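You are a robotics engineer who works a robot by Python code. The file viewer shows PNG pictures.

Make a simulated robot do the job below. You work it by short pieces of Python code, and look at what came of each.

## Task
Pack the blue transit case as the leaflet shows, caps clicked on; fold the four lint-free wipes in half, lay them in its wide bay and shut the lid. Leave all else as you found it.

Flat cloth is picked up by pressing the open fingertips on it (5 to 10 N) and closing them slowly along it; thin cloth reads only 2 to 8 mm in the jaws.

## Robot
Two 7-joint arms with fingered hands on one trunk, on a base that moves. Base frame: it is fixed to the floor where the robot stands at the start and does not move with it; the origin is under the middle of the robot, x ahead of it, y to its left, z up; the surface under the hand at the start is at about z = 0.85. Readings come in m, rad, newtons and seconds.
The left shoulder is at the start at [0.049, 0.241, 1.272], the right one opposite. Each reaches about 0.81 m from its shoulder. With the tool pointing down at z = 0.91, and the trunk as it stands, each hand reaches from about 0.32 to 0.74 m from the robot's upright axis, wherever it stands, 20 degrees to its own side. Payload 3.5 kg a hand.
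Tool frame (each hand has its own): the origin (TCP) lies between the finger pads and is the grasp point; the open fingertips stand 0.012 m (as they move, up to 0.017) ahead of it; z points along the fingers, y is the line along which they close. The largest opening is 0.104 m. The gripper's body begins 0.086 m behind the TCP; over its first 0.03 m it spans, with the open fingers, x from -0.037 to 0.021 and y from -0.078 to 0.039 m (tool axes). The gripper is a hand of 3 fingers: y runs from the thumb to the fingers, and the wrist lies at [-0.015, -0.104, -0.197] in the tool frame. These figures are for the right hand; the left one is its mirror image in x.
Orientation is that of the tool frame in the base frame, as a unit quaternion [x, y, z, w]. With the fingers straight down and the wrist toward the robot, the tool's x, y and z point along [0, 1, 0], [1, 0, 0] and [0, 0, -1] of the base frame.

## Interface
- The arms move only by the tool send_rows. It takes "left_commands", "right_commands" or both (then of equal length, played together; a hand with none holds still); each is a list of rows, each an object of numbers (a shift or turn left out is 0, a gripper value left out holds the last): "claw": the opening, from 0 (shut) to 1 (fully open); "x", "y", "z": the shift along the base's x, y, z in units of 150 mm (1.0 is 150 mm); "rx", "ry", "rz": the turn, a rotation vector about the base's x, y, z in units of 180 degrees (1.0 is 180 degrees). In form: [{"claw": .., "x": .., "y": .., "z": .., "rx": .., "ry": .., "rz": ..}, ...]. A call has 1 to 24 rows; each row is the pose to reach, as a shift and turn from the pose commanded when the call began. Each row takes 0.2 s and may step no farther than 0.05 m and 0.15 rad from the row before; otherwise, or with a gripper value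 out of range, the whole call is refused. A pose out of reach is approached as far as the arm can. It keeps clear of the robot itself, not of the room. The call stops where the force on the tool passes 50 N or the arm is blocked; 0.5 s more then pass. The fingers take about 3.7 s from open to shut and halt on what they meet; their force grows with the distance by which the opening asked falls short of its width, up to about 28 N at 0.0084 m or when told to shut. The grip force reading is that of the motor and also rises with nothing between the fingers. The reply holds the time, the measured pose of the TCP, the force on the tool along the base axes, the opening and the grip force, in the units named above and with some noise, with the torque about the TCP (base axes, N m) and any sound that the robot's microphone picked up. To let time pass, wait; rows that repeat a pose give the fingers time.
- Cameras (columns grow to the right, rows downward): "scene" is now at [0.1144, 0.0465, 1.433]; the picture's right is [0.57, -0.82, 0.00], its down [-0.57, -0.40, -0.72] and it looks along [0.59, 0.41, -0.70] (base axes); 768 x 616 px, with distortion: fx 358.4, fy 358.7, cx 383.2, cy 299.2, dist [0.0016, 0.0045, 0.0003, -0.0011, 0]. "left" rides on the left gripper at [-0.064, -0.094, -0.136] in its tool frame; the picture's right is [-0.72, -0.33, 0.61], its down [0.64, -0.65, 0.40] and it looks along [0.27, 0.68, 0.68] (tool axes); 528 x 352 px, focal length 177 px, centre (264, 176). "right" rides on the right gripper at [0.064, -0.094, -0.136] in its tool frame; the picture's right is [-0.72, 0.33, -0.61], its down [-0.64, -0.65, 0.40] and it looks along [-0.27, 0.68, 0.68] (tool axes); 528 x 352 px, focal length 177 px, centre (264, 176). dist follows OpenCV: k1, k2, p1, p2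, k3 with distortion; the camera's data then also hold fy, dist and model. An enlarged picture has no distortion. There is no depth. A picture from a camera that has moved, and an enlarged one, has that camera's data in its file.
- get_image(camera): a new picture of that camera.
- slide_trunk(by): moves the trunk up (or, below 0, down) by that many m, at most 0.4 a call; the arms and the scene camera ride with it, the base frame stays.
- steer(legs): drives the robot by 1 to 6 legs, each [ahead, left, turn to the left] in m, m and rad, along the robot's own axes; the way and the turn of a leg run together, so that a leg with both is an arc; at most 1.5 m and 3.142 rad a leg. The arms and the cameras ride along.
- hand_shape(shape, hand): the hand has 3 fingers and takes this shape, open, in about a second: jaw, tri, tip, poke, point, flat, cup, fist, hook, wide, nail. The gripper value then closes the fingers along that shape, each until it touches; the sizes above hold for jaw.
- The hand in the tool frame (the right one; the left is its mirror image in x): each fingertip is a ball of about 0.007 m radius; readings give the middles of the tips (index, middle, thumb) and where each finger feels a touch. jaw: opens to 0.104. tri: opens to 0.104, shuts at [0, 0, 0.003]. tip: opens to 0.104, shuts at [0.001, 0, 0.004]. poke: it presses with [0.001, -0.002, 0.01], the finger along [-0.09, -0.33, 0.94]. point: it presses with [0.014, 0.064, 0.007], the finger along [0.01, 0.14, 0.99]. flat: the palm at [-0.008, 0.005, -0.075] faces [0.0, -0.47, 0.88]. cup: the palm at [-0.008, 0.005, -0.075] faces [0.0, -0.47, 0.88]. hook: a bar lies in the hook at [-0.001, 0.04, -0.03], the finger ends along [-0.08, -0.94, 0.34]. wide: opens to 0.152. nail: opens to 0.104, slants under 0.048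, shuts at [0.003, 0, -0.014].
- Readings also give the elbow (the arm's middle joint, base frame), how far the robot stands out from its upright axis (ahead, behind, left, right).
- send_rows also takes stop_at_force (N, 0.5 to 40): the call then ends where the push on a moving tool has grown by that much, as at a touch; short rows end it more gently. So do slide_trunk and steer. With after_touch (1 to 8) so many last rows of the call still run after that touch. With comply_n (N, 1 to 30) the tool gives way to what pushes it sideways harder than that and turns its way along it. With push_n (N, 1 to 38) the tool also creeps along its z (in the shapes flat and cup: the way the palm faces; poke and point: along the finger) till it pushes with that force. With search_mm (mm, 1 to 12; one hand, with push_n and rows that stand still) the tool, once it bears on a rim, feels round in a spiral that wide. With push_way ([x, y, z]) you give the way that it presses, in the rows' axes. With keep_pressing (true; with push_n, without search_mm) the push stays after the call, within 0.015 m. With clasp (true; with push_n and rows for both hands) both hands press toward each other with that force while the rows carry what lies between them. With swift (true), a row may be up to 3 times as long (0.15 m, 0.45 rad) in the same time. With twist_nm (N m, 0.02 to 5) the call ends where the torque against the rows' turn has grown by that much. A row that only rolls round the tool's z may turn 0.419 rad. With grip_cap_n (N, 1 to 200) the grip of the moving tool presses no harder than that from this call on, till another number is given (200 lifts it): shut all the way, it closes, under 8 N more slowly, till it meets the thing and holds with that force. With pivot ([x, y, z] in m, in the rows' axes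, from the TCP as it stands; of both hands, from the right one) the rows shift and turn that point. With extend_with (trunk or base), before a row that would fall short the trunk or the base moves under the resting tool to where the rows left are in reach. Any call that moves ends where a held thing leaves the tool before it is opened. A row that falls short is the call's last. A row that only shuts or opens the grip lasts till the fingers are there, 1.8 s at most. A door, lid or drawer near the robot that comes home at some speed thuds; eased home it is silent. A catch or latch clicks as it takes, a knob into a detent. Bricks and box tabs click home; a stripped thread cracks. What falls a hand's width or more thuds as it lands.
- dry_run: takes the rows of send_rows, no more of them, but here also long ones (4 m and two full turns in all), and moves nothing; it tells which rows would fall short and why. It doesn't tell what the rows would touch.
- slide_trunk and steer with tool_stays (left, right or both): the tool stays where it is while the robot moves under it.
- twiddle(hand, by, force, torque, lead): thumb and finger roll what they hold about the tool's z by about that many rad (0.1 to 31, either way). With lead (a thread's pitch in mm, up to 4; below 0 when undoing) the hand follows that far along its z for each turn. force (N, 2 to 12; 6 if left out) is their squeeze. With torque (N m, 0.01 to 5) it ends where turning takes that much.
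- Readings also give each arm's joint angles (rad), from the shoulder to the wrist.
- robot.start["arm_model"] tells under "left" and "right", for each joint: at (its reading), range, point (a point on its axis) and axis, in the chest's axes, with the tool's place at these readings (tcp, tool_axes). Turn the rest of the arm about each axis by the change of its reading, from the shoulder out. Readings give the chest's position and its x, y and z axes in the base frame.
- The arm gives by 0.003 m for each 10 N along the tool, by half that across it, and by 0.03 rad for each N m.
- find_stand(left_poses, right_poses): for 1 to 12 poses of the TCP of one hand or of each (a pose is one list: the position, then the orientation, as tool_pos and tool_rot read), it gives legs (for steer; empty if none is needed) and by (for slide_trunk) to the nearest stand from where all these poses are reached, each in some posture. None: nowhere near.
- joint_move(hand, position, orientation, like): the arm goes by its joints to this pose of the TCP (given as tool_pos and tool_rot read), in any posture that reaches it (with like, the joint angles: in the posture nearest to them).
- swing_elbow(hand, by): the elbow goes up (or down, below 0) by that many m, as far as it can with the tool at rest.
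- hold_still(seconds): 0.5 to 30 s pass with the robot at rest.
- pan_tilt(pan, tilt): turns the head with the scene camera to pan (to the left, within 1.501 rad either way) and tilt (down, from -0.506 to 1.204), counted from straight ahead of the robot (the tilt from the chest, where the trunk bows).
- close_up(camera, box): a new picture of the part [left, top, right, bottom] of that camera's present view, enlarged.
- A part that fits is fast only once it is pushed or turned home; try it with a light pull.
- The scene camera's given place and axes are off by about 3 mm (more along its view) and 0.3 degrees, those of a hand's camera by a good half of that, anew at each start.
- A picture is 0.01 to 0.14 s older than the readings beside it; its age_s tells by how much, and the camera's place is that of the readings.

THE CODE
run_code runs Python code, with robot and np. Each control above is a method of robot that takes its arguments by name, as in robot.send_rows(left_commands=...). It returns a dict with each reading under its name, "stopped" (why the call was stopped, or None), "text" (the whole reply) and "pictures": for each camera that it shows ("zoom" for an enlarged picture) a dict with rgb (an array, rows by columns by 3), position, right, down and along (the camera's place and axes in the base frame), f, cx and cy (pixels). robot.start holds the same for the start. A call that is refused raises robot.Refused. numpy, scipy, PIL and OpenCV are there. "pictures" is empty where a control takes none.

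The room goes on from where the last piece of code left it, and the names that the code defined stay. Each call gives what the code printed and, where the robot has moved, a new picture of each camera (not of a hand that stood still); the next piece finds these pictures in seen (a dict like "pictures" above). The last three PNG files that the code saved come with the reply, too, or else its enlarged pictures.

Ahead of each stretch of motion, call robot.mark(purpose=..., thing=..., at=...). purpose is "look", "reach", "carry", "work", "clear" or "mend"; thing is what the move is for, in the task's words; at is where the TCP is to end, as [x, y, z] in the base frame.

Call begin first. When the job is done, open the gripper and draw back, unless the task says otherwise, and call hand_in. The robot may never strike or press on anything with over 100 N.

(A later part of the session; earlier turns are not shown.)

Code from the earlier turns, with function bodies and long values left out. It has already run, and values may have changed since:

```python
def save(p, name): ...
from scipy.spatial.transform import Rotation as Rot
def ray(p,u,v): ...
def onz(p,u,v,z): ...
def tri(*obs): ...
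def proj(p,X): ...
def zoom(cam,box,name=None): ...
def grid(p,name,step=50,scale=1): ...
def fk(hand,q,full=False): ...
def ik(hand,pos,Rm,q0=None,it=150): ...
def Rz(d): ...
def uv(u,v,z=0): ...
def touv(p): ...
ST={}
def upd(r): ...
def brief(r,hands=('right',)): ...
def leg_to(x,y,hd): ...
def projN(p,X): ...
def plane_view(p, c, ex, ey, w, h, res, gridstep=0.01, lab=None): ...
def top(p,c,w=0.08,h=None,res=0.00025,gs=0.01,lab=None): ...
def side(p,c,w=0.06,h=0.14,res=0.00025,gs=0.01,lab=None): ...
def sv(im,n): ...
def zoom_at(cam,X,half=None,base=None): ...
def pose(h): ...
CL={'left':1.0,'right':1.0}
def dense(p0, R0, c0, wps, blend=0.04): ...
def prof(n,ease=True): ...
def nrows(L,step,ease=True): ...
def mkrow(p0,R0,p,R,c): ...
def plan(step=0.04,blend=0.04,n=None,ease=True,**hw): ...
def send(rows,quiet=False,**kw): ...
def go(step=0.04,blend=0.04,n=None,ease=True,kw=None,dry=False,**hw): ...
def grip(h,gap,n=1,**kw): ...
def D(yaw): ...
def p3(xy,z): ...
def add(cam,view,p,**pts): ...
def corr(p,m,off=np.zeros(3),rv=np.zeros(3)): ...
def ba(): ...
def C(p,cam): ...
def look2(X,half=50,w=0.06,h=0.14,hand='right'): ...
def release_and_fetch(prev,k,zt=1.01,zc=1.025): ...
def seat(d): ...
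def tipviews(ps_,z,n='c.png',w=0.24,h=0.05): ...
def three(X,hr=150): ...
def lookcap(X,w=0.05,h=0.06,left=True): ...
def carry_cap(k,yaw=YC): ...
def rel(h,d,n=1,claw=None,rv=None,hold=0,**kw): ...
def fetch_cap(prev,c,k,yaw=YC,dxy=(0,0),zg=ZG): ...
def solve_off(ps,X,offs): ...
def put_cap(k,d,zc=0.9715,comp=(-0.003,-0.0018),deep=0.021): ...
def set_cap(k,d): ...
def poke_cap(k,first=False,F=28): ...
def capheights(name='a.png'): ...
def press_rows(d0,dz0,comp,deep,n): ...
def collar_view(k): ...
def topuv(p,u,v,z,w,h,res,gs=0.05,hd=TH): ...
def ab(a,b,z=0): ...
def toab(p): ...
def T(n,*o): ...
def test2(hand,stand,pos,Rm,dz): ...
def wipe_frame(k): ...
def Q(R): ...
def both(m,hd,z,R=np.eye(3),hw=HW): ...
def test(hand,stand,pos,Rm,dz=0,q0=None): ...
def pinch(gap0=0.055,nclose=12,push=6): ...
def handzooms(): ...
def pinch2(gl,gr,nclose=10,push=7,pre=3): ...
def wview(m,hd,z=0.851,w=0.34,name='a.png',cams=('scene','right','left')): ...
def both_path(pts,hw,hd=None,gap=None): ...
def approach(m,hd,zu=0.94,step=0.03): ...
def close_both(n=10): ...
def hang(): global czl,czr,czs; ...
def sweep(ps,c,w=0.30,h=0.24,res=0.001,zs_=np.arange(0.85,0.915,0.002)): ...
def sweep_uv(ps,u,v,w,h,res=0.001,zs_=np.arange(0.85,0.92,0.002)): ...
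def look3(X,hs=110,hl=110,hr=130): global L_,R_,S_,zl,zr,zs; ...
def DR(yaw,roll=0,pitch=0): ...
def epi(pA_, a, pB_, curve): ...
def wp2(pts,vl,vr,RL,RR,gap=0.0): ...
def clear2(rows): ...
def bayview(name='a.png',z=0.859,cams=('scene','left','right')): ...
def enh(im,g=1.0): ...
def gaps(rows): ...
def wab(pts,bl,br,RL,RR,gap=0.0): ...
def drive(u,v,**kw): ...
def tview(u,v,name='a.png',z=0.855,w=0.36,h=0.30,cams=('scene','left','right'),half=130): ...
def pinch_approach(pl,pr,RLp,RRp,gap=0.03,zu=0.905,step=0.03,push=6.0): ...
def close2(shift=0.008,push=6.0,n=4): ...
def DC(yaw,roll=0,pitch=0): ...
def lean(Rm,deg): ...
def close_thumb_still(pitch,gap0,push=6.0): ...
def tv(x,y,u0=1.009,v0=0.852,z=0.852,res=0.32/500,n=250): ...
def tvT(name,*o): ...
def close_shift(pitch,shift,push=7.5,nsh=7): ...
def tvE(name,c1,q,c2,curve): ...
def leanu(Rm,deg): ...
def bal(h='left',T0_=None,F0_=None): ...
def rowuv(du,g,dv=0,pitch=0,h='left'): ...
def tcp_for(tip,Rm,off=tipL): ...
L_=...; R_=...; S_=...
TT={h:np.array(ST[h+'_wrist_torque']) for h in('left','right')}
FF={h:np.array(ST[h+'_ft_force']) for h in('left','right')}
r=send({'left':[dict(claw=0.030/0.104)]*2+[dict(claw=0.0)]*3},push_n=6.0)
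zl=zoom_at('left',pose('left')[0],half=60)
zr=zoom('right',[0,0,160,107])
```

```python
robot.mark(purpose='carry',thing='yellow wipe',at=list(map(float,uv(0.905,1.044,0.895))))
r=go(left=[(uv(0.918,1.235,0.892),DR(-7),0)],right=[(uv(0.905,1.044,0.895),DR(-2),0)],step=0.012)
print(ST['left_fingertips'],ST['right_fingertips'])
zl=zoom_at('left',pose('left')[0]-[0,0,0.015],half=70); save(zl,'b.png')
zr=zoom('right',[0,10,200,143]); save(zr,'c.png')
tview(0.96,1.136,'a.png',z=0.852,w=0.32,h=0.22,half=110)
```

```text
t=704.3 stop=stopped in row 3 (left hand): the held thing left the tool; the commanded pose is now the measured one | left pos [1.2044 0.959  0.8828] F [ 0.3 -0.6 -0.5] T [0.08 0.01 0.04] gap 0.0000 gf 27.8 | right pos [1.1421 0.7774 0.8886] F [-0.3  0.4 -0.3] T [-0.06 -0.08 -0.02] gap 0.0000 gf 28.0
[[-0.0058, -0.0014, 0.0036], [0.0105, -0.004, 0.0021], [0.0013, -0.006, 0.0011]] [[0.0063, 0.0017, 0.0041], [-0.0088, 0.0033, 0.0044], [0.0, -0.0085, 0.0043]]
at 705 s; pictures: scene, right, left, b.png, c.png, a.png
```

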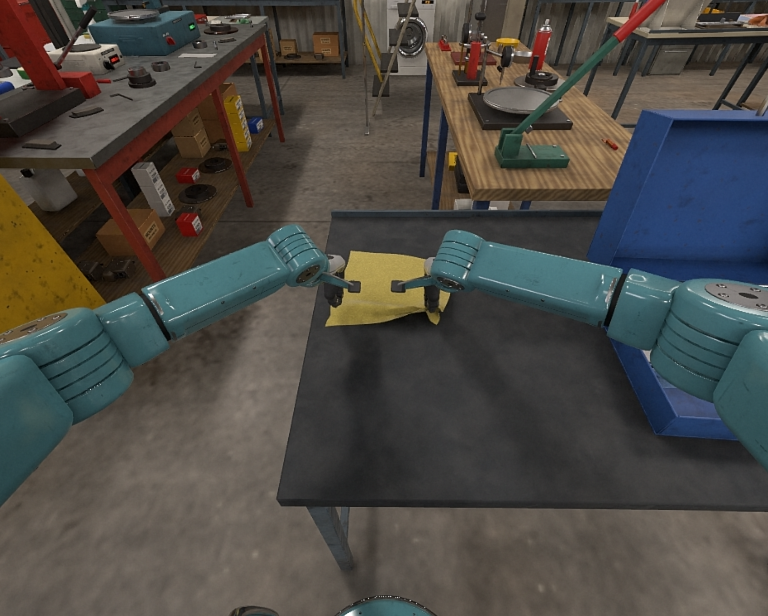

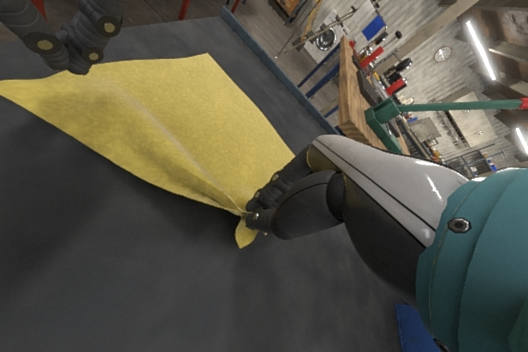

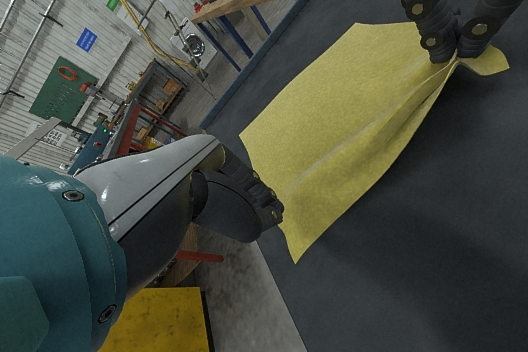

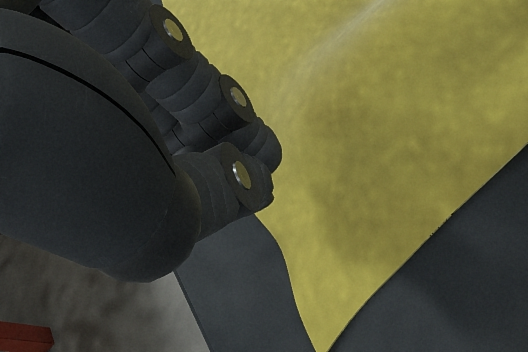

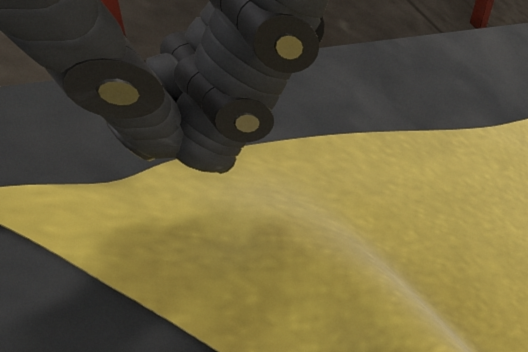

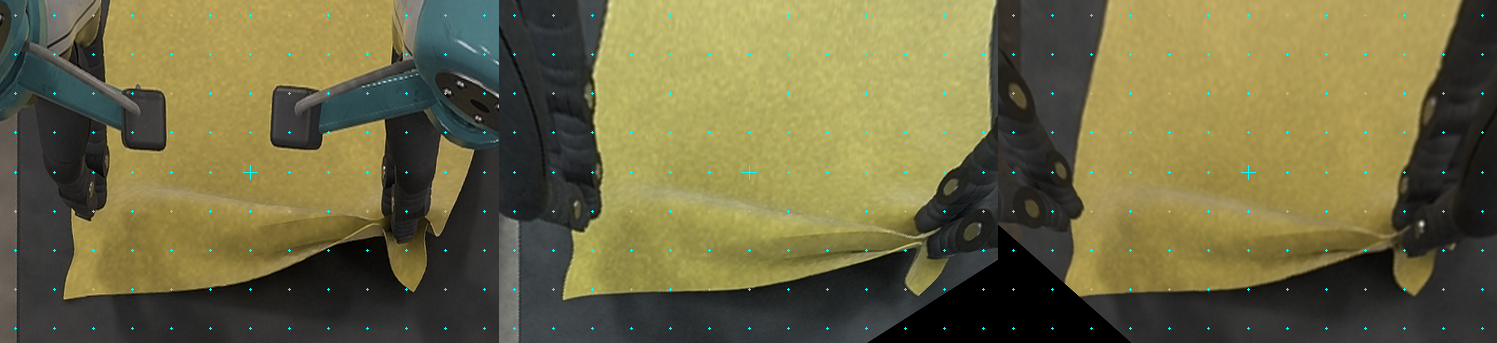

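```python
G3=0.062
tg=uv(0.908,1.2245,0.8655); Rt=DR(-10,0,0.75)
robot.mark(purpose='mend',thing='yellow wipe (left corner, grip again)',at=list(map(float,tg)))
P0,R0=pose('left'); rv=Rot.from_matrix(Rt@R0.T).as_rotvec()/np.pi; rr=[]
zs_=[0.884]*9+[0.882,0.878,0.873,0.868,0.8655]
for i,z in enumerate(zs_):
    f=min(1,(i+1)/9); g=min(G3,0.0056*(i+1)); p=P0+(tg-P0)*f; p[2]=z; d=(p-P0)/0.15
    rr.append(dict(claw=g/0.104,x=float(d[0]),y=float(d[1]),z=float(d[2]),rx=float(rv[0]*f),ry=float(rv[1]*f),rz=float(rv[2]*f)))
print(min(clear2({'left':rr})))
send({'left':rr})
TT['left']=np.array(ST['left_wrist_torque']); FF['left']=np.array(ST['left_ft_force'])
send({'left':[dict(claw=G3/0.104)]*5},push_n=8.5); bal('left',TT['left'],FF['left'])
zl=zoom_at('left',pose('left')[0],half=70); save(zl,'b.png')
tview(0.96,1.136,'a.png',z=0.852,w=0.32,h=0.22,half=110)
```

```text
0.069
t=707.7 stop=None | left pos [1.1908 0.9525 0.8651] F [ 0.3 -0.4  1. ] T [0.1  0.09 0.03] gap 0.0626 gf 0.1
t=709.1 stop=None | left pos [1.1916 0.9519 0.8618] F [0.5 1.2 7.5] T [ 0.08 -0.04  0.06] gap 0.0601 gf 0.1 | left_touch: [None, None, [-0.0036, -0.0447, 0.011]]
left pos [0.9089 1.2247 0.8618] F 6.5 Tx -0.126 thumb share 0.22 pitch 0.92 [[-0.0061, 0.0382, 0.0037], [0.0111, 0.0374, 0.0041], [-0.0005, -0.0396, 0.0024]]
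at 709 s; pictures: scene, left, b.png, a.png
```

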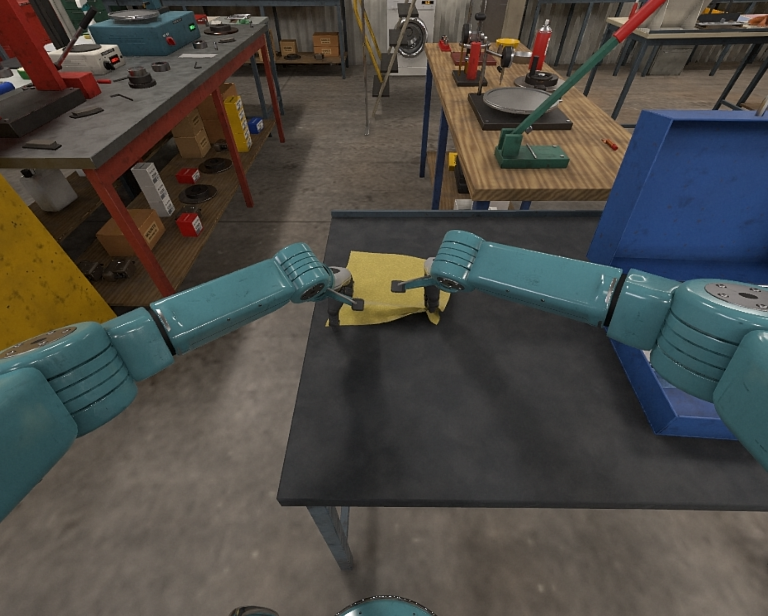

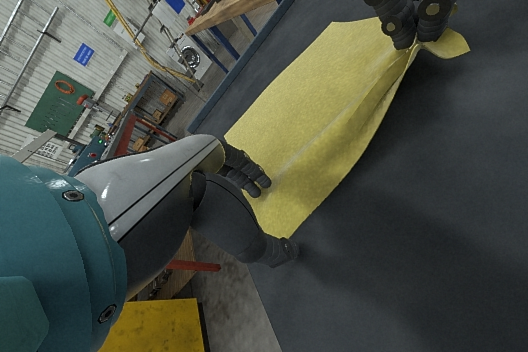

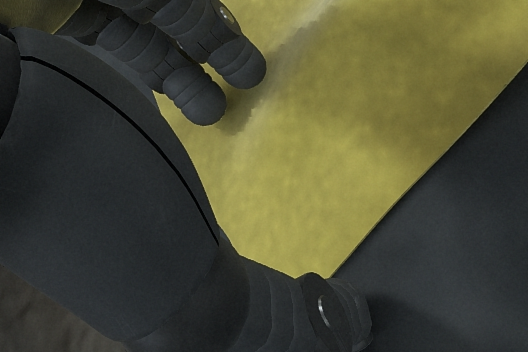

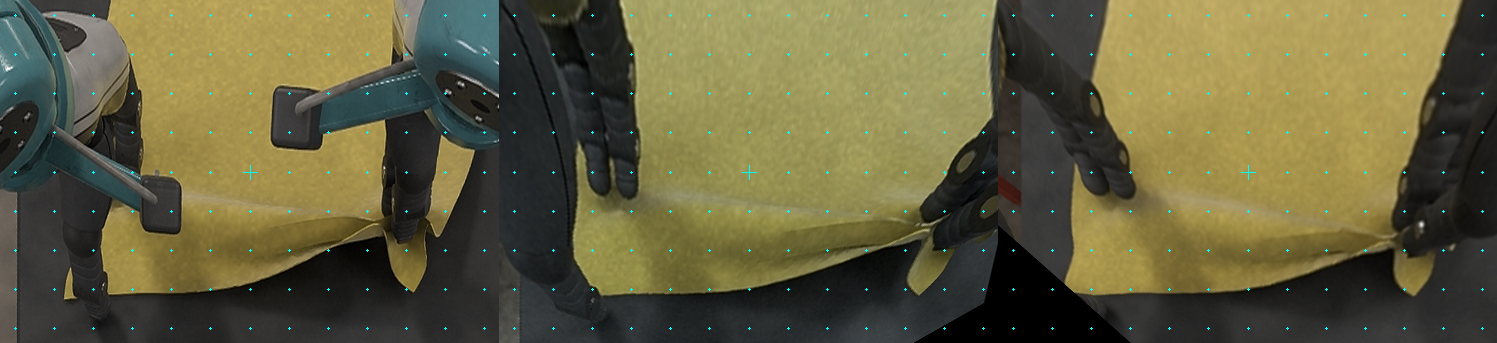

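```python
robot.mark(purpose='work',thing='yellow wipe (pinch its left corner)',at=list(map(float,uv(0.908,1.2245,0.8625))))
r=send({'left':[rowuv(0,g,pitch=0.55) for g in (0.062,0.062,0.057,0.052,0.047,0.042,0.037,0.032)]},push_n=8.5)
bal('left',TT['left'],FF['left'])
zl=zoom_at('left',pose('left')[0],half=70); save(zl,'b.png')
zr=zoom('right',[0,10,200,143]); save(zr,'c.png')
tview(0.96,1.136,'a.png',z=0.852,w=0.32,h=0.22,half=110)
```

```text
t=712.2 stop=stopped in row 8 (left hand): the held thing left the tool; the commanded pose is now the measured one | left pos [1.1931 0.95   0.8623] F [ 3.  -1.4  4.3] T [0.   0.04 0.01] gap 0.0310 gf 0.1 | left_touch: [None, None, [-0.0044, -0.0226, 0.0106]]
left pos [0.9108 1.2233 0.8623] F 3.3 Tx -0.088 thumb share -0.08 pitch 1.91 [[-0.0056, 0.0264, 0.0038], [0.0104, 0.0243, 0.0039], [0.0006, -0.0197, 0.0027]]
at 713 s; pictures: scene, left, b.png, c.png, a.png
```

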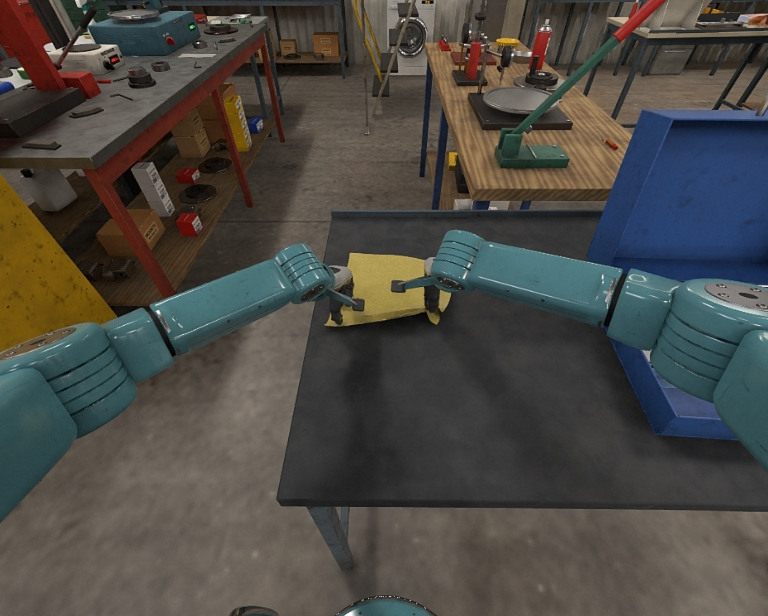

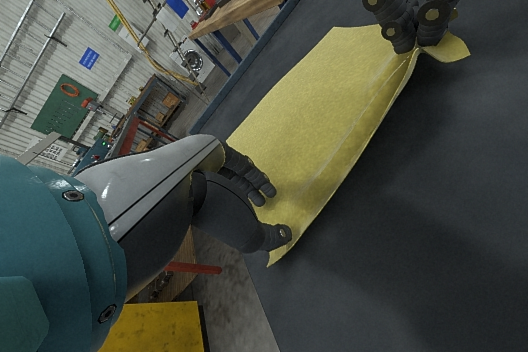

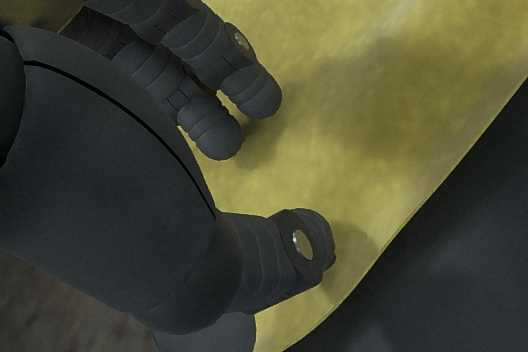

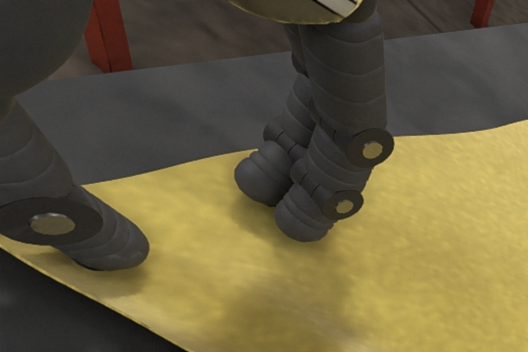

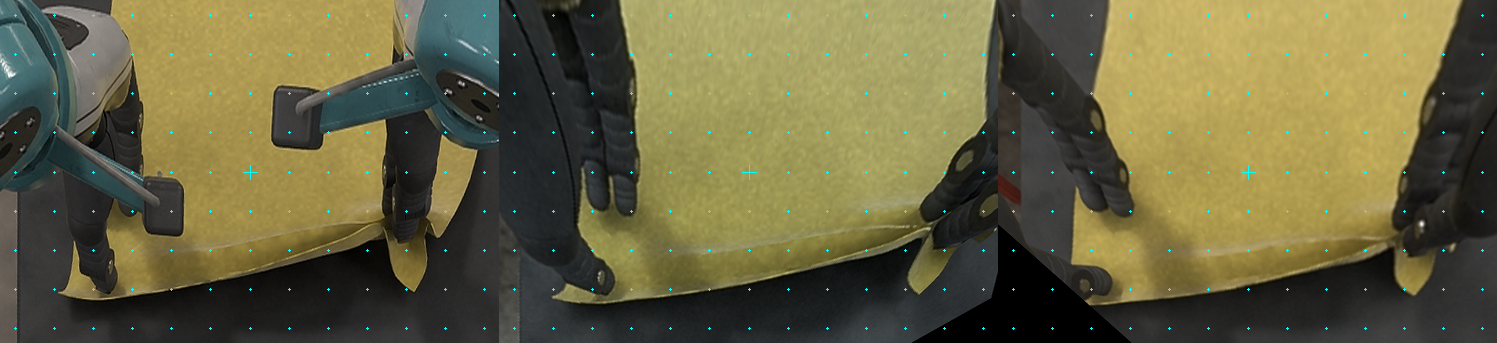

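```python
Rt=DR(-10,0,0.5)
robot.mark(purpose='mend',thing='yellow wipe (left corner, grip again)',at=list(map(float,uv(0.882,1.226,0.866))))
CL['left']=0.032/0.104
r=go(left=[(uv(0.910,1.2235,0.878),Rt,0.034),(uv(0.90,1.225,0.892),Rt,0.04),(uv(0.882,1.226,0.89),Rt,0.048)],step=0.012,blend=0.01)
look3(uv(0.88,1.215,0.86),hs=45,hl=70,hr=70)
```

```text
t=714.5 stop=None | left pos [1.1644 0.9611 0.8871] F [ 0.4 -0.6  0.5] T [0.13 0.07 0.03] gap 0.0461 gf 0.1
at 715 s; pictures: scene, left, a.png, b.png, c.png
```

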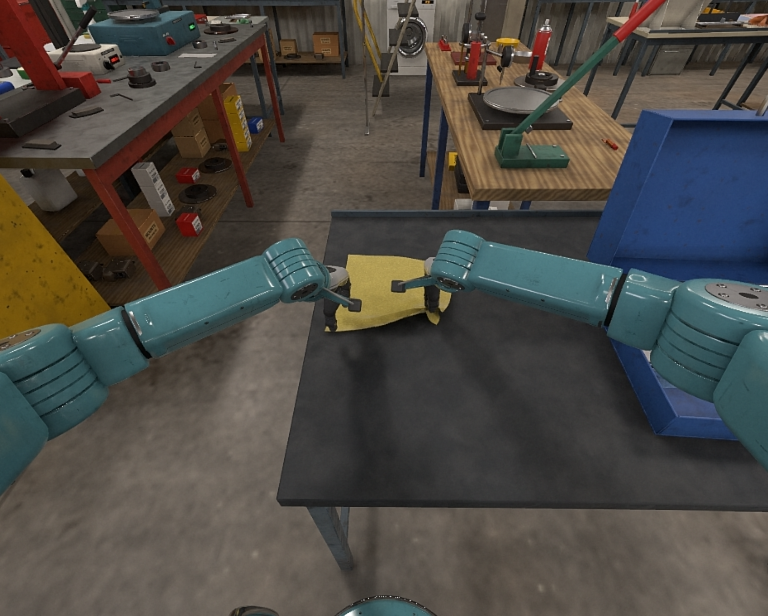

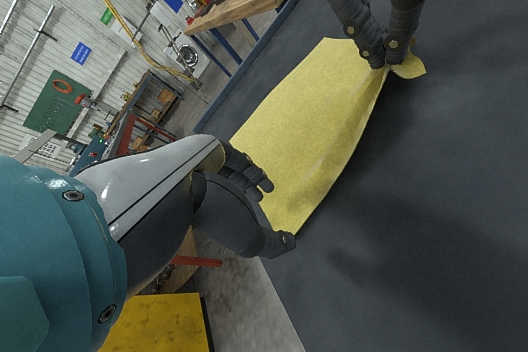

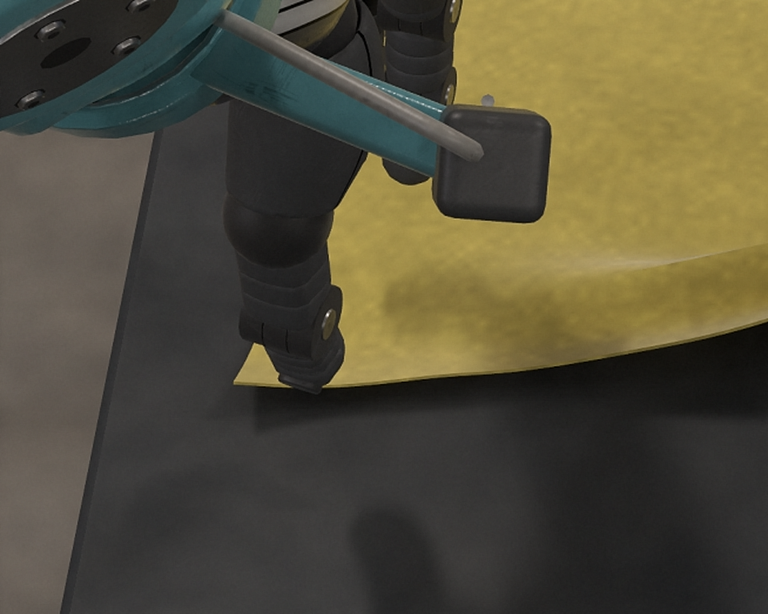

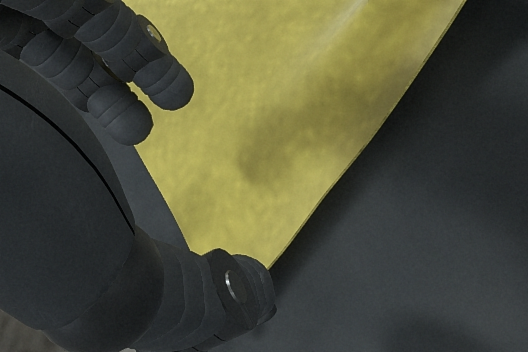

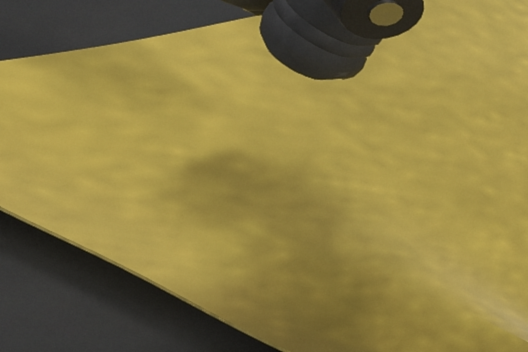

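```python
for q in [(270,268),(300,232),(330,192),(360,155),(410,80)]:
    b=epi(L_,q,S_,[(233,383),(280,387),(340,387),(420,379),(500,369),(600,358),(700,338),(768,322)]); print(q,round(b[0],4),touv(b[1]),b[2])
for q in [(0,210),(100,257),(200,310)]:
    b=epi(R_,q,S_,[(233,383),(280,387),(340,387),(420,379),(500,369),(600,358),(700,338),(768,322)]); print('R',q,round(b[0],4),touv(b[1]),b[2])
    b=epi(R_,q,L_,[(220,330),(270,268),(300,232),(330,192),(360,155),(410,80)]); print('RL',q,round(b[0],4),touv(b[1]),b[2])
for z in (0.855,0.86,0.865,0.87): print(touv(onz(S_,233,383,z)))
print(touv(onz(L_,135,146,0.853)),touv(onz(L_,190,250,0.856)))
```

```text
(270, 268) 0.0 [0.8595 1.2311 0.8587] [331. 387.]
(300, 232) 0.0001 [0.8595 1.2179 0.8604] [388.  382.2]
(330, 192) 0.0001 [0.8612 1.2049 0.8605] [444. 376.]
(360, 155) 0.0 [0.8604 1.192  0.864 ] [500. 369.]
(410, 80) 0.0002 [0.8664 1.1693 0.8609] [600. 358.]
R (0, 210) 0.0001 [0.8633 1.2232 0.8549] [368.  384.2]
RL (0, 210) 0.0001 [0.8651 1.2274 0.8486] [285. 250.]
R (100, 257) 0.0 [0.8649 1.2094 0.8554] [428. 378.]
RL (100, 257) 0.0 [0.8676 1.2147 0.8465] [313.5 214. ]
R (200, 310) 0.0 [0.8651 1.1926 0.8583] [500. 369.]
RL (200, 310) 0.0 [0.868  1.1971 0.8493] [351.  166.1]
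[0.8636 1.2545 0.855 ]
[0.8595 1.2534 0.86  ]
[0.8555 1.2523 0.865 ]
[0.8514 1.2512 0.87  ]
[0.9308 1.246  0.853 ] [0.8832 1.2487 0.856 ]
at 715 s; pictures: none, as the robot has not moved
```

```python
Rt=DR(-8,0,0.2); G4=0.042
tg=uv(0.874,1.228,0.8655)
robot.mark(purpose='reach',thing='yellow wipe, left corner',at=list(map(float,tg)))
r=go(left=[(uv(0.875,1.228,0.878),Rt,G4),(tg,Rt,G4)],step=0.009,blend=0.005)
TT['left']=np.array(ST['left_wrist_torque']); FF['left']=np.array(ST['left_ft_force'])
robot.mark(purpose='work',thing='yellow wipe (pinch its left corner)',at=list(map(float,uv(0.892,1.226,0.8625))))
rr=[rowuv(0,G4)]*3+[rowuv(0.0025*k,G4-0.005*k,dv=-0.0003*k) for k in (1,2,3,4)]
r=send({'left':rr},push_n=5.0); bal('left',TT['left'],FF['left'])
zl=zoom_at('left',pose('left')[0],half=60); save(zl,'b.png')
zr=zoom('right',[0,30,160,137]); save(zr,'c.png')
```

```text
t=715.8 stop=None | left pos [1.1591 0.9638 0.8651] F [-0.2 -0.4  0.6] T [ 0.1  -0.01  0.06] gap 0.0421 gf 0.1
t=717.8 stop=None | left pos [1.1682 0.9606 0.8604] F [-0.4  1.3  3. ] T [ 0.01 -0.06  0.04] gap 0.0130 gf 4.1
left pos [0.8841 1.2271 0.8604] F 2.4 Tx -0.081 thumb share -0.63 pitch 0.32 [[-0.0066, 0.0072, 0.0019], [0.0111, 0.0104, 0.0021], [0.0004, -0.004, -0.001]]
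at 718 s; pictures: scene, left, b.png, c.png
```

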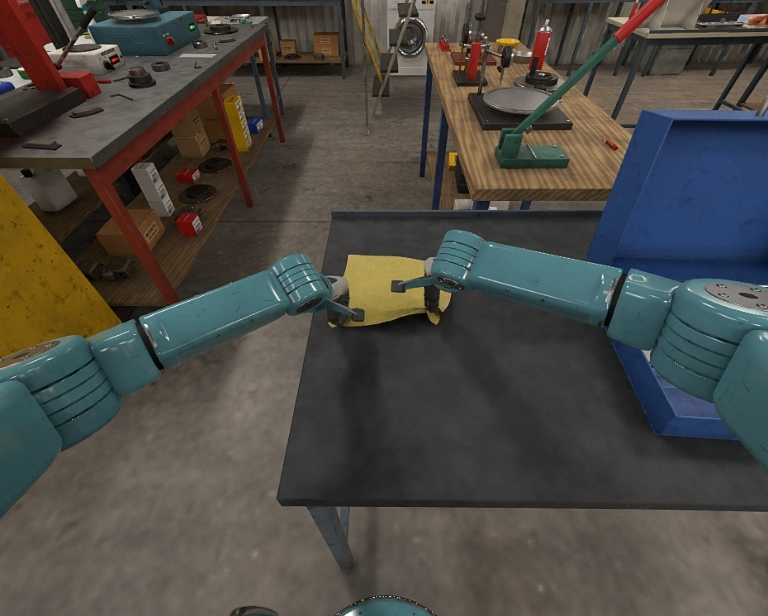

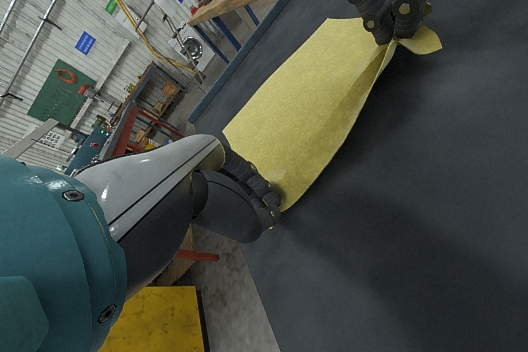

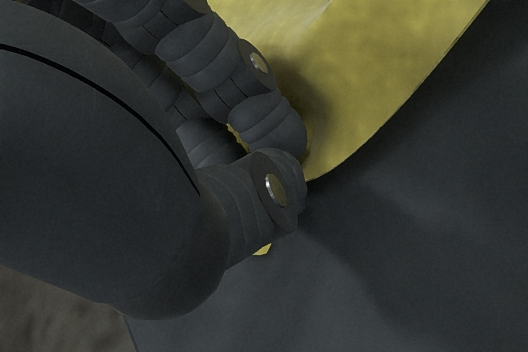

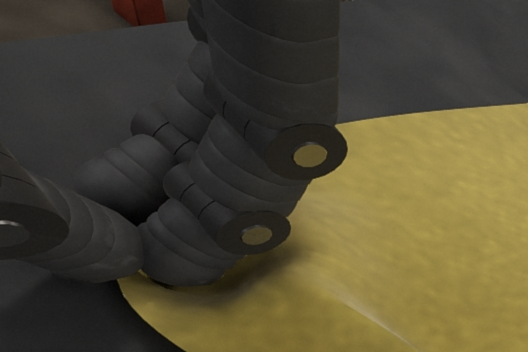

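```python
P={c:C(robot.get_image(camera=c)['pictures'][c],c) for c in ('scene','left')}
print('table edge',touv(onz(P['scene'],313,335,0.85)),touv(onz(P['left'],260,262,0.85)),touv(onz(P['left'],300,338,0.85)))
robot.mark(purpose='mend',thing='yellow wipe (slide its corner over the table edge)',at=list(map(float,uv(0.884,1.282,0.861))))
N=9; prof_=[(1-np.cos(np.pi*k/N))/2 for k in range(1,N+1)]
d=uv(0,0.055,0)/0.15
rl=[dict(x=0.0)]*2+[dict(x=float(d[0]*f),y=float(d[1]*f)) for f in prof_]
r0=send({'right':[dict(x=float(d[0]*f*0.9),y=float(d[1]*f*0.9)) for f in (0.3,0.7,1.0)]}) if False else None
print(clear2({'right':[dict(x=float(d[0]),y=float(d[1]))]}))
tview(0.90,1.22,'a.png',z=0.851,w=0.2,h=0.2,half=70)
```

```text
table edge [0.8573 1.2768 0.85  ] [0.8586 1.269  0.85  ] [0.7962 1.2645 0.85  ]
[0.044]
at 718 s; pictures: a.png
```

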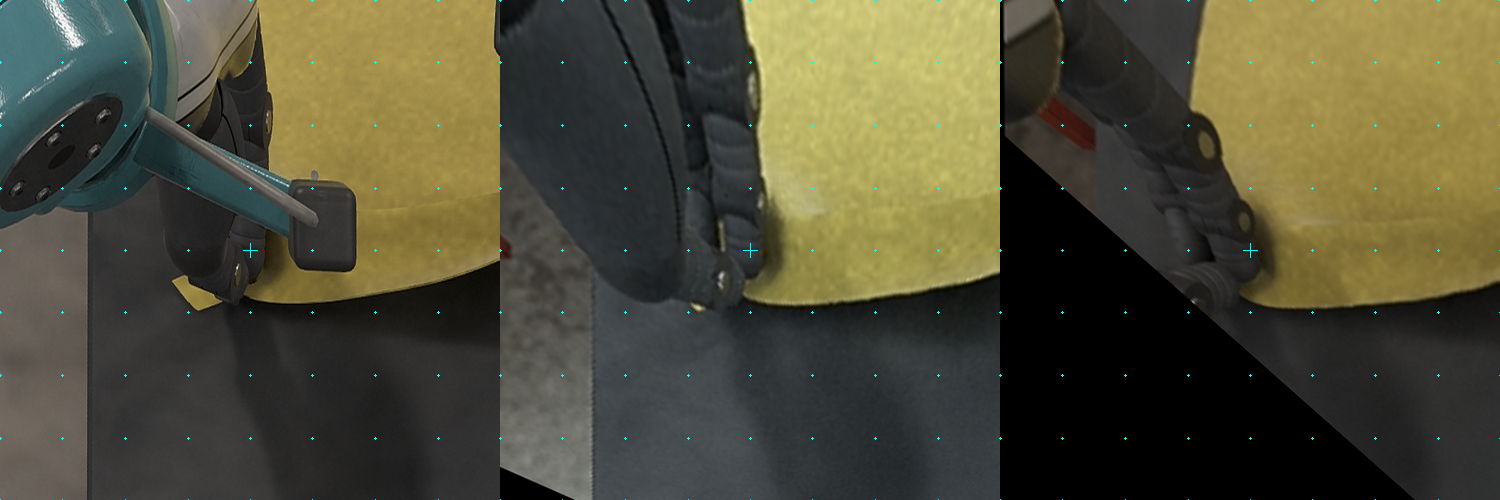

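```python
robot.mark(purpose='work',thing='yellow wipe (pinch its left corner)',at=list(map(float,uv(0.885,1.227,0.88))))
r=send({'left':[dict(claw=0.0)]*2}); print(ST['left_fingertips'])
r=go(left=[(uv(0.885,1.226,0.88),DR(-8),0)],step=0.008); print(ST['left_fingertips'])
look3(uv(0.885,1.226,0.865),hs=40,hl=55,hr=55)
```

```text
t=719.4 stop=stopped in row 2 (left hand): the held thing left the tool; the commanded pose is now the measured one | left pos [1.1689 0.9597 0.8633] F [ 0.2 -0.7  1. ] T [ 0.07 -0.13  0.08] gap 0.0000 gf 27.5
[[-0.0062, 0.0038, 0.0035], [0.0107, 0.0004, 0.0042], [0.0005, -0.0044, 0.0039]]
t=720.6 stop=None | left pos [1.1681 0.9593 0.8785] F [ 0.2 -0.4 -0.6] T [ 0.05 -0.01  0.01] gap 0.0000 gf 20.0
[[-0.0067, 0.0009, 0.004], [0.0128, -0.001, 0.0043], [0.0008, 0.0009, 0.0026]]
at 721 s; pictures: scene, left, a.png, b.png, c.png
```

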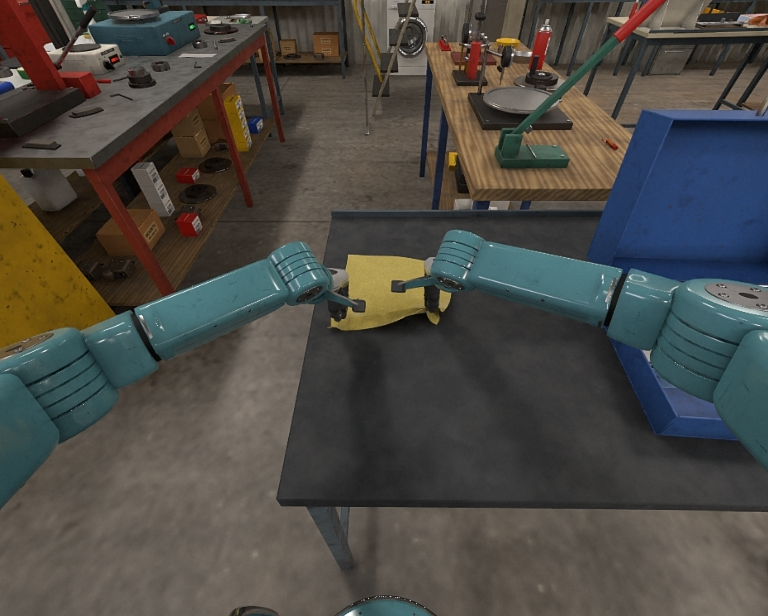

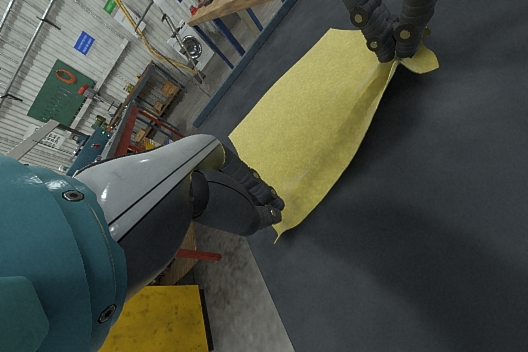

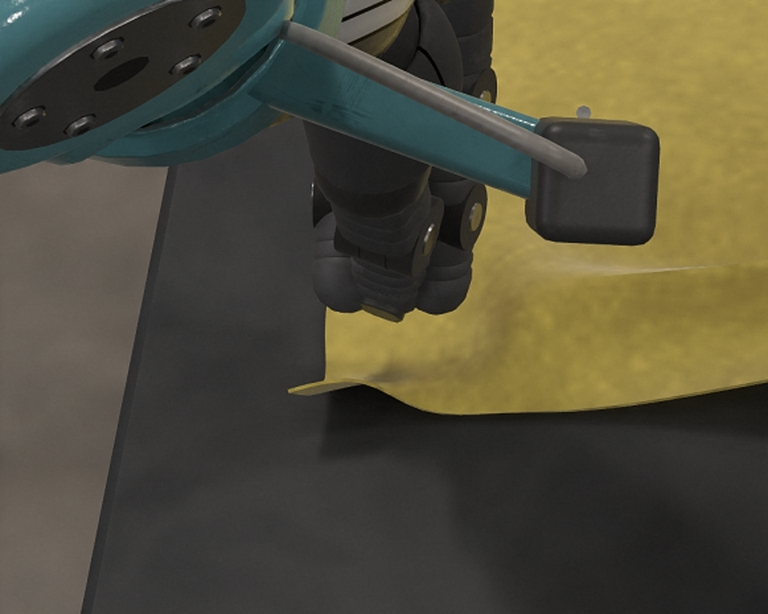

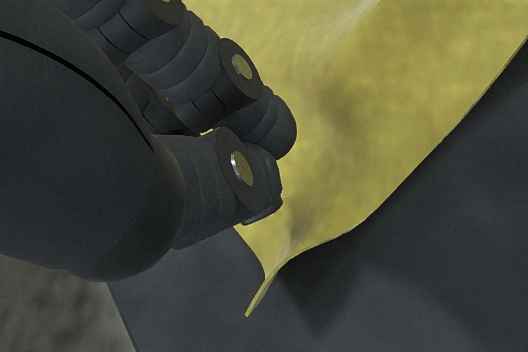

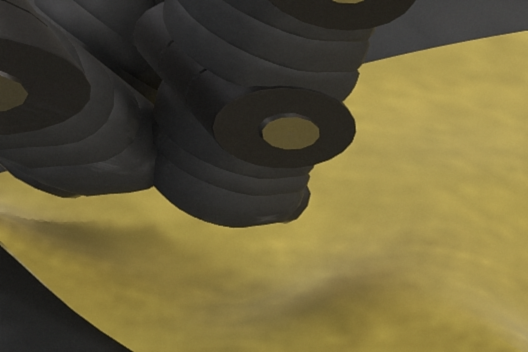

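```python
tip=T('tip',(S_,289,391),(L_,247,316))
for q in [(268,275),(290,258),(320,243),(355,229),(400,187),(450,135)]:
    b=epi(L_,q,S_,[(289,391),(320,385),(355,381),(385,391),(410,405),(440,413),(520,413),(600,407),(700,393),(768,381)]); print(q,round(b[0],4),touv(b[1]),b[2])
for q in [(266,272),(255,253),(236,228)]:
    b=epi(L_,q,S_,[(300,394),(326,382),(325,350),(326,310),(330,250)]); print('side',q,round(b[0],4),touv(b[1]),b[2])
zr=zoom('right',[0,60,120,140]); save(zr,'a.png')
```

```text
tip [1.1554 0.9856 0.8626] ab [0.7858 1.2995 0.8626] uv [0.8653 1.248  0.8626] [0.0002, 0.0002]
(268, 275) 0.0 [0.8704 1.2406 0.8589] [330.5 383.8]
(290, 258) 0.0 [0.8679 1.2332 0.8619] [364. 384.]
(320, 243) 0.0 [0.8676 1.2272 0.8583] [395.  396.6]
(355, 229) 0.0001 [0.8655 1.2199 0.8564] [429.5 410.2]
(400, 187) 0.0 [0.8658 1.2072 0.8552] [492. 413.]
(450, 135) 0.0 [0.8656 1.1923 0.8566] [564.  409.7]
side (266, 272) 0.0002 [0.8731 1.242  0.8561] [326. 382.]
side (255, 253) 0.0001 [0.881  1.2437 0.8512] [325.6 369.2]
side (236, 228) 0.0001 [0.8897 1.2448 0.8504] [325.25 340.  ]
at 721 s; pictures: a.png
```

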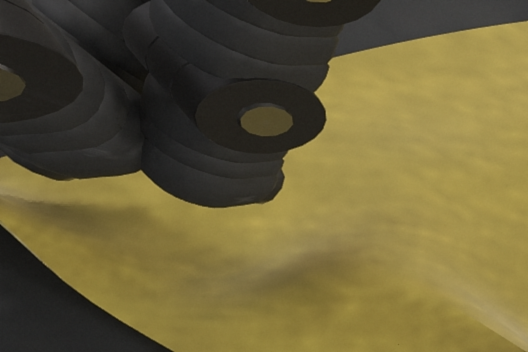

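```python
Rt=DR(-35,0,-0.3); G4=0.032
tg=uv(0.8705,1.2345,0.8648)
robot.mark(purpose='reach',thing='yellow wipe, left corner tip',at=list(map(float,tg)))
W=dict(left=[(uv(0.877,1.230,0.886),DR(-22),0.018),(p3(tg,0.884),Rt,G4),(tg,Rt,G4)])
rows=plan(step=0.02,blend=0.004,**W); print(len(rows['left']),min(clear2(rows)))
r=send(rows)
TT['left']=np.array(ST['left_wrist_torque']); FF['left']=np.array(ST['left_ft_force'])
r=send({'left':[dict(claw=G4/0.104)]*3},push_n=6.0); bal('left',TT['left'],FF['left'])
look3(uv(0.872,1.232,0.86),hs=35,hl=45,hr=45)
```

```text
11 0.077
t=723.8 stop=None | left pos [1.1575 0.9716 0.8652] F [-0.3 -0.5  0.2] T [ 0.09 -0.02  0.08] gap 0.0302 gf 0.1
t=724.7 stop=None | left pos [1.1581 0.9712 0.8623] F [-0.4  0.4  6.3] T [0.06 0.05 0.03] gap 0.0317 gf 0.0 | left_touch: [None, None, [-0.0032, -0.0283, 0.0124]]
left pos [0.8716 1.2348 0.8623] F 6.1 Tx 0.022 thumb share 0.52 pitch 0.11 [[-0.0058, 0.0224, 0.0046], [0.0113, 0.0219, 0.0038], [-0.0002, -0.0241, 0.0036]]
at 725 s; pictures: scene, left, a.png, b.png, c.png
```

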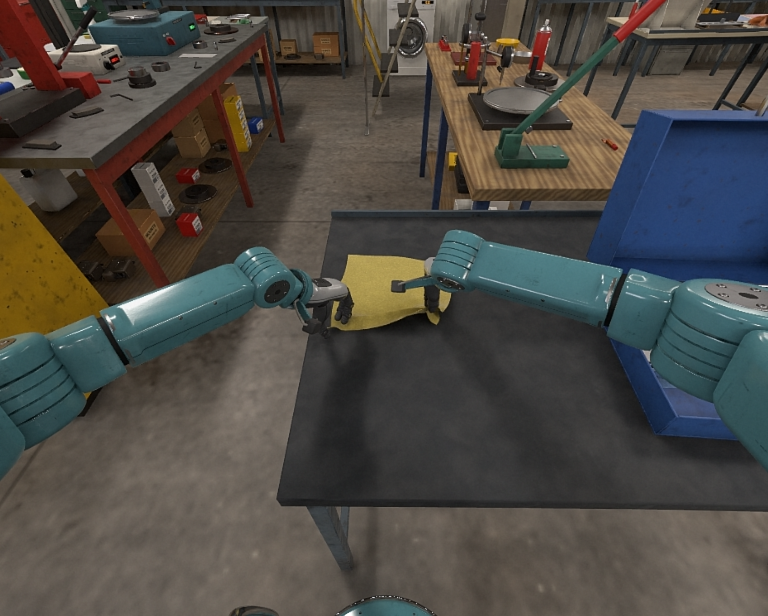

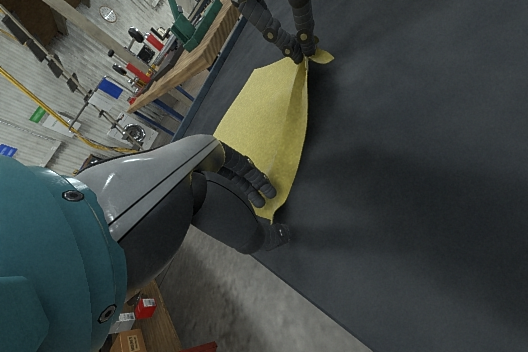

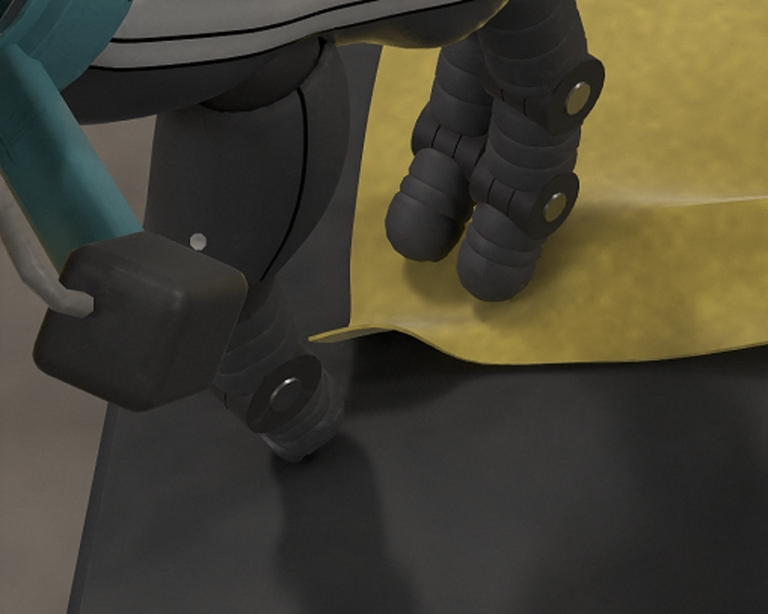

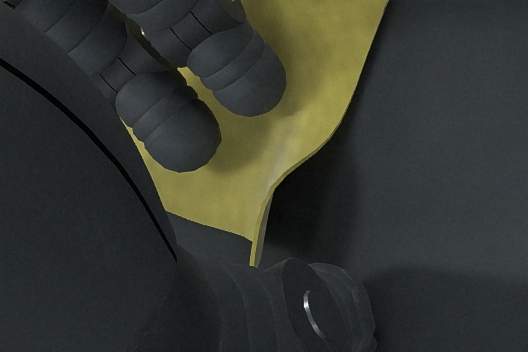

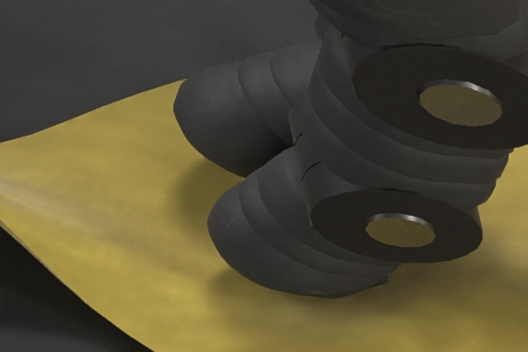

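```python
robot.mark(purpose='work',thing='yellow wipe (pinch its left corner)',at=list(map(float,uv(0.869,1.237,0.8625))))
d=uv(-0.002,0.003,0)/0.15
rr=[dict(claw=0.0,x=float(d[0]*k/4),y=float(d[1]*k/4),rz=10/180*k/4) for k in (1,2,3,4)]+[dict(claw=0.0,x=float(d[0]),y=float(d[1]),rz=10/180)]*5
r=send({'left':rr},push_n=4.0); print(ST['left_fingertips'])
zl=zoom_at('left',pose('left')[0],half=45); save(zl,'b.png')
zs=zoom_at('scene',pose('left')[0],half=35); save(zs,'a.png')
zr=zoom('right',[0,60,120,140]); save(zr,'c.png')
```

```text
t=727.1 stop=None | left pos [1.1554 0.9732 0.8626] F [-1.5 -0.9  4.8] T [-0.03 -0.01  0.  ] gap 0.0000 gf 28.0
[[-0.0011, 0.0121, 0.0032], [0.0109, 0.0037, 0.0021], [-0.0002, 0.0029, 0.001]]
at 728 s; pictures: scene, left, b.png, a.png, c.png
```

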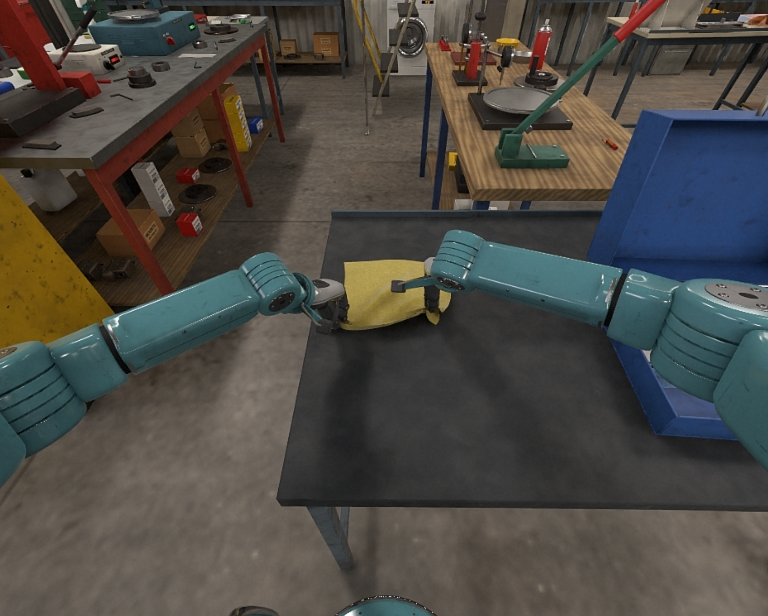

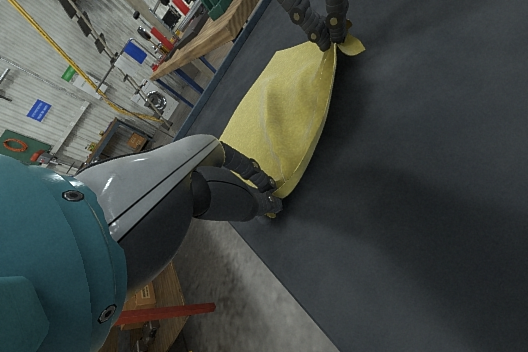

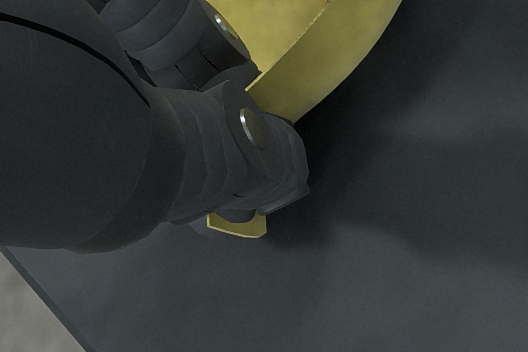

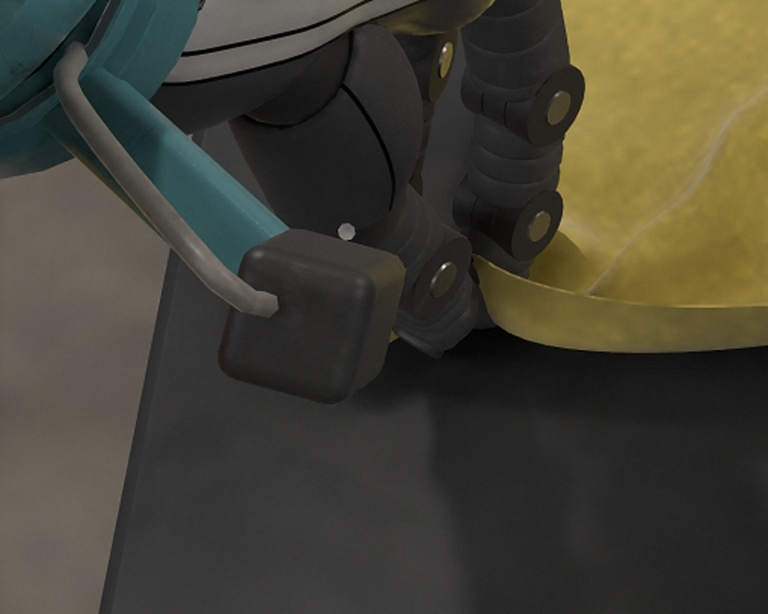

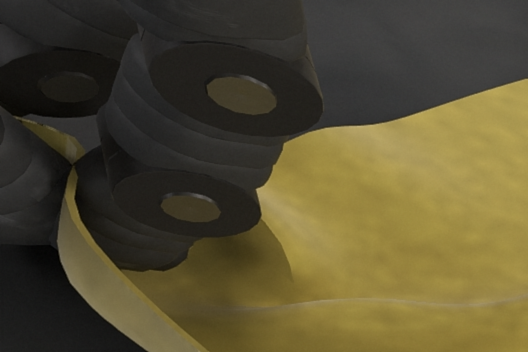

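```python
W=dict(left=[(uv(0.85,1.236,0.92),DR(-22),0),(uv(0.77,1.233,1.05),DR(-20),0),(uv(0.74,1.23,1.19),DR(-20),0)],
       right=[(uv(0.87,1.044,0.925),DR(-2),0),(uv(0.775,1.044,1.03),DR(0),0),(uv(0.74,1.044,1.15),DR(2),0)])
rows=plan(step=0.028,blend=0.05,**W); c=clear2(rows); print(len(rows['left']),min(c),gaps(rows))
t=robot.dry_run(left_commands=rows['left'],right_commands=rows['right'])['text']; print(t)
if t.startswith('every') and min(c)>0.07:
    robot.mark(purpose='carry',thing='yellow wipe',at=list(map(float,uv(0.74,1.044,1.15))))
    r=send(rows)
    look3(uv(0.74,1.137,1.06),hs=160,hl=170,hr=170)
```

```text
15 0.102 [0.197, 0.194, 0.193, 0.192, 0.191, 0.191, 0.191, 0.19, 0.19, 0.19, 0.19, 0.19, 0.19, 0.19, 0.19]
every row is in reach
left fingertips at the last pose, as now bent (base frame): [[1.035, 0.987, 1.184], [1.037, 1.012, 1.188], [1.032, 0.995, 1.186]]
right fingertips at the last pose, as now bent (base frame): [[0.987, 0.827, 1.146], [0.984, 0.811, 1.146], [0.974, 0.822, 1.146]]
t=731.1 stop=None | left pos [1.0301 1.0017 1.1878] F [-0.1 -0.7 -1. ] T [ 0.06 -0.07  0.06] gap 0.0000 gf 28.0 | right pos [0.9827 0.8207 1.1499] F [-0.1  0.5  0. ] T [-0.07 -0.02 -0.03] gap 0.0000 gf 28.0
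at 732 s; pictures: scene, right, left, a.png, b.png, c.png
```

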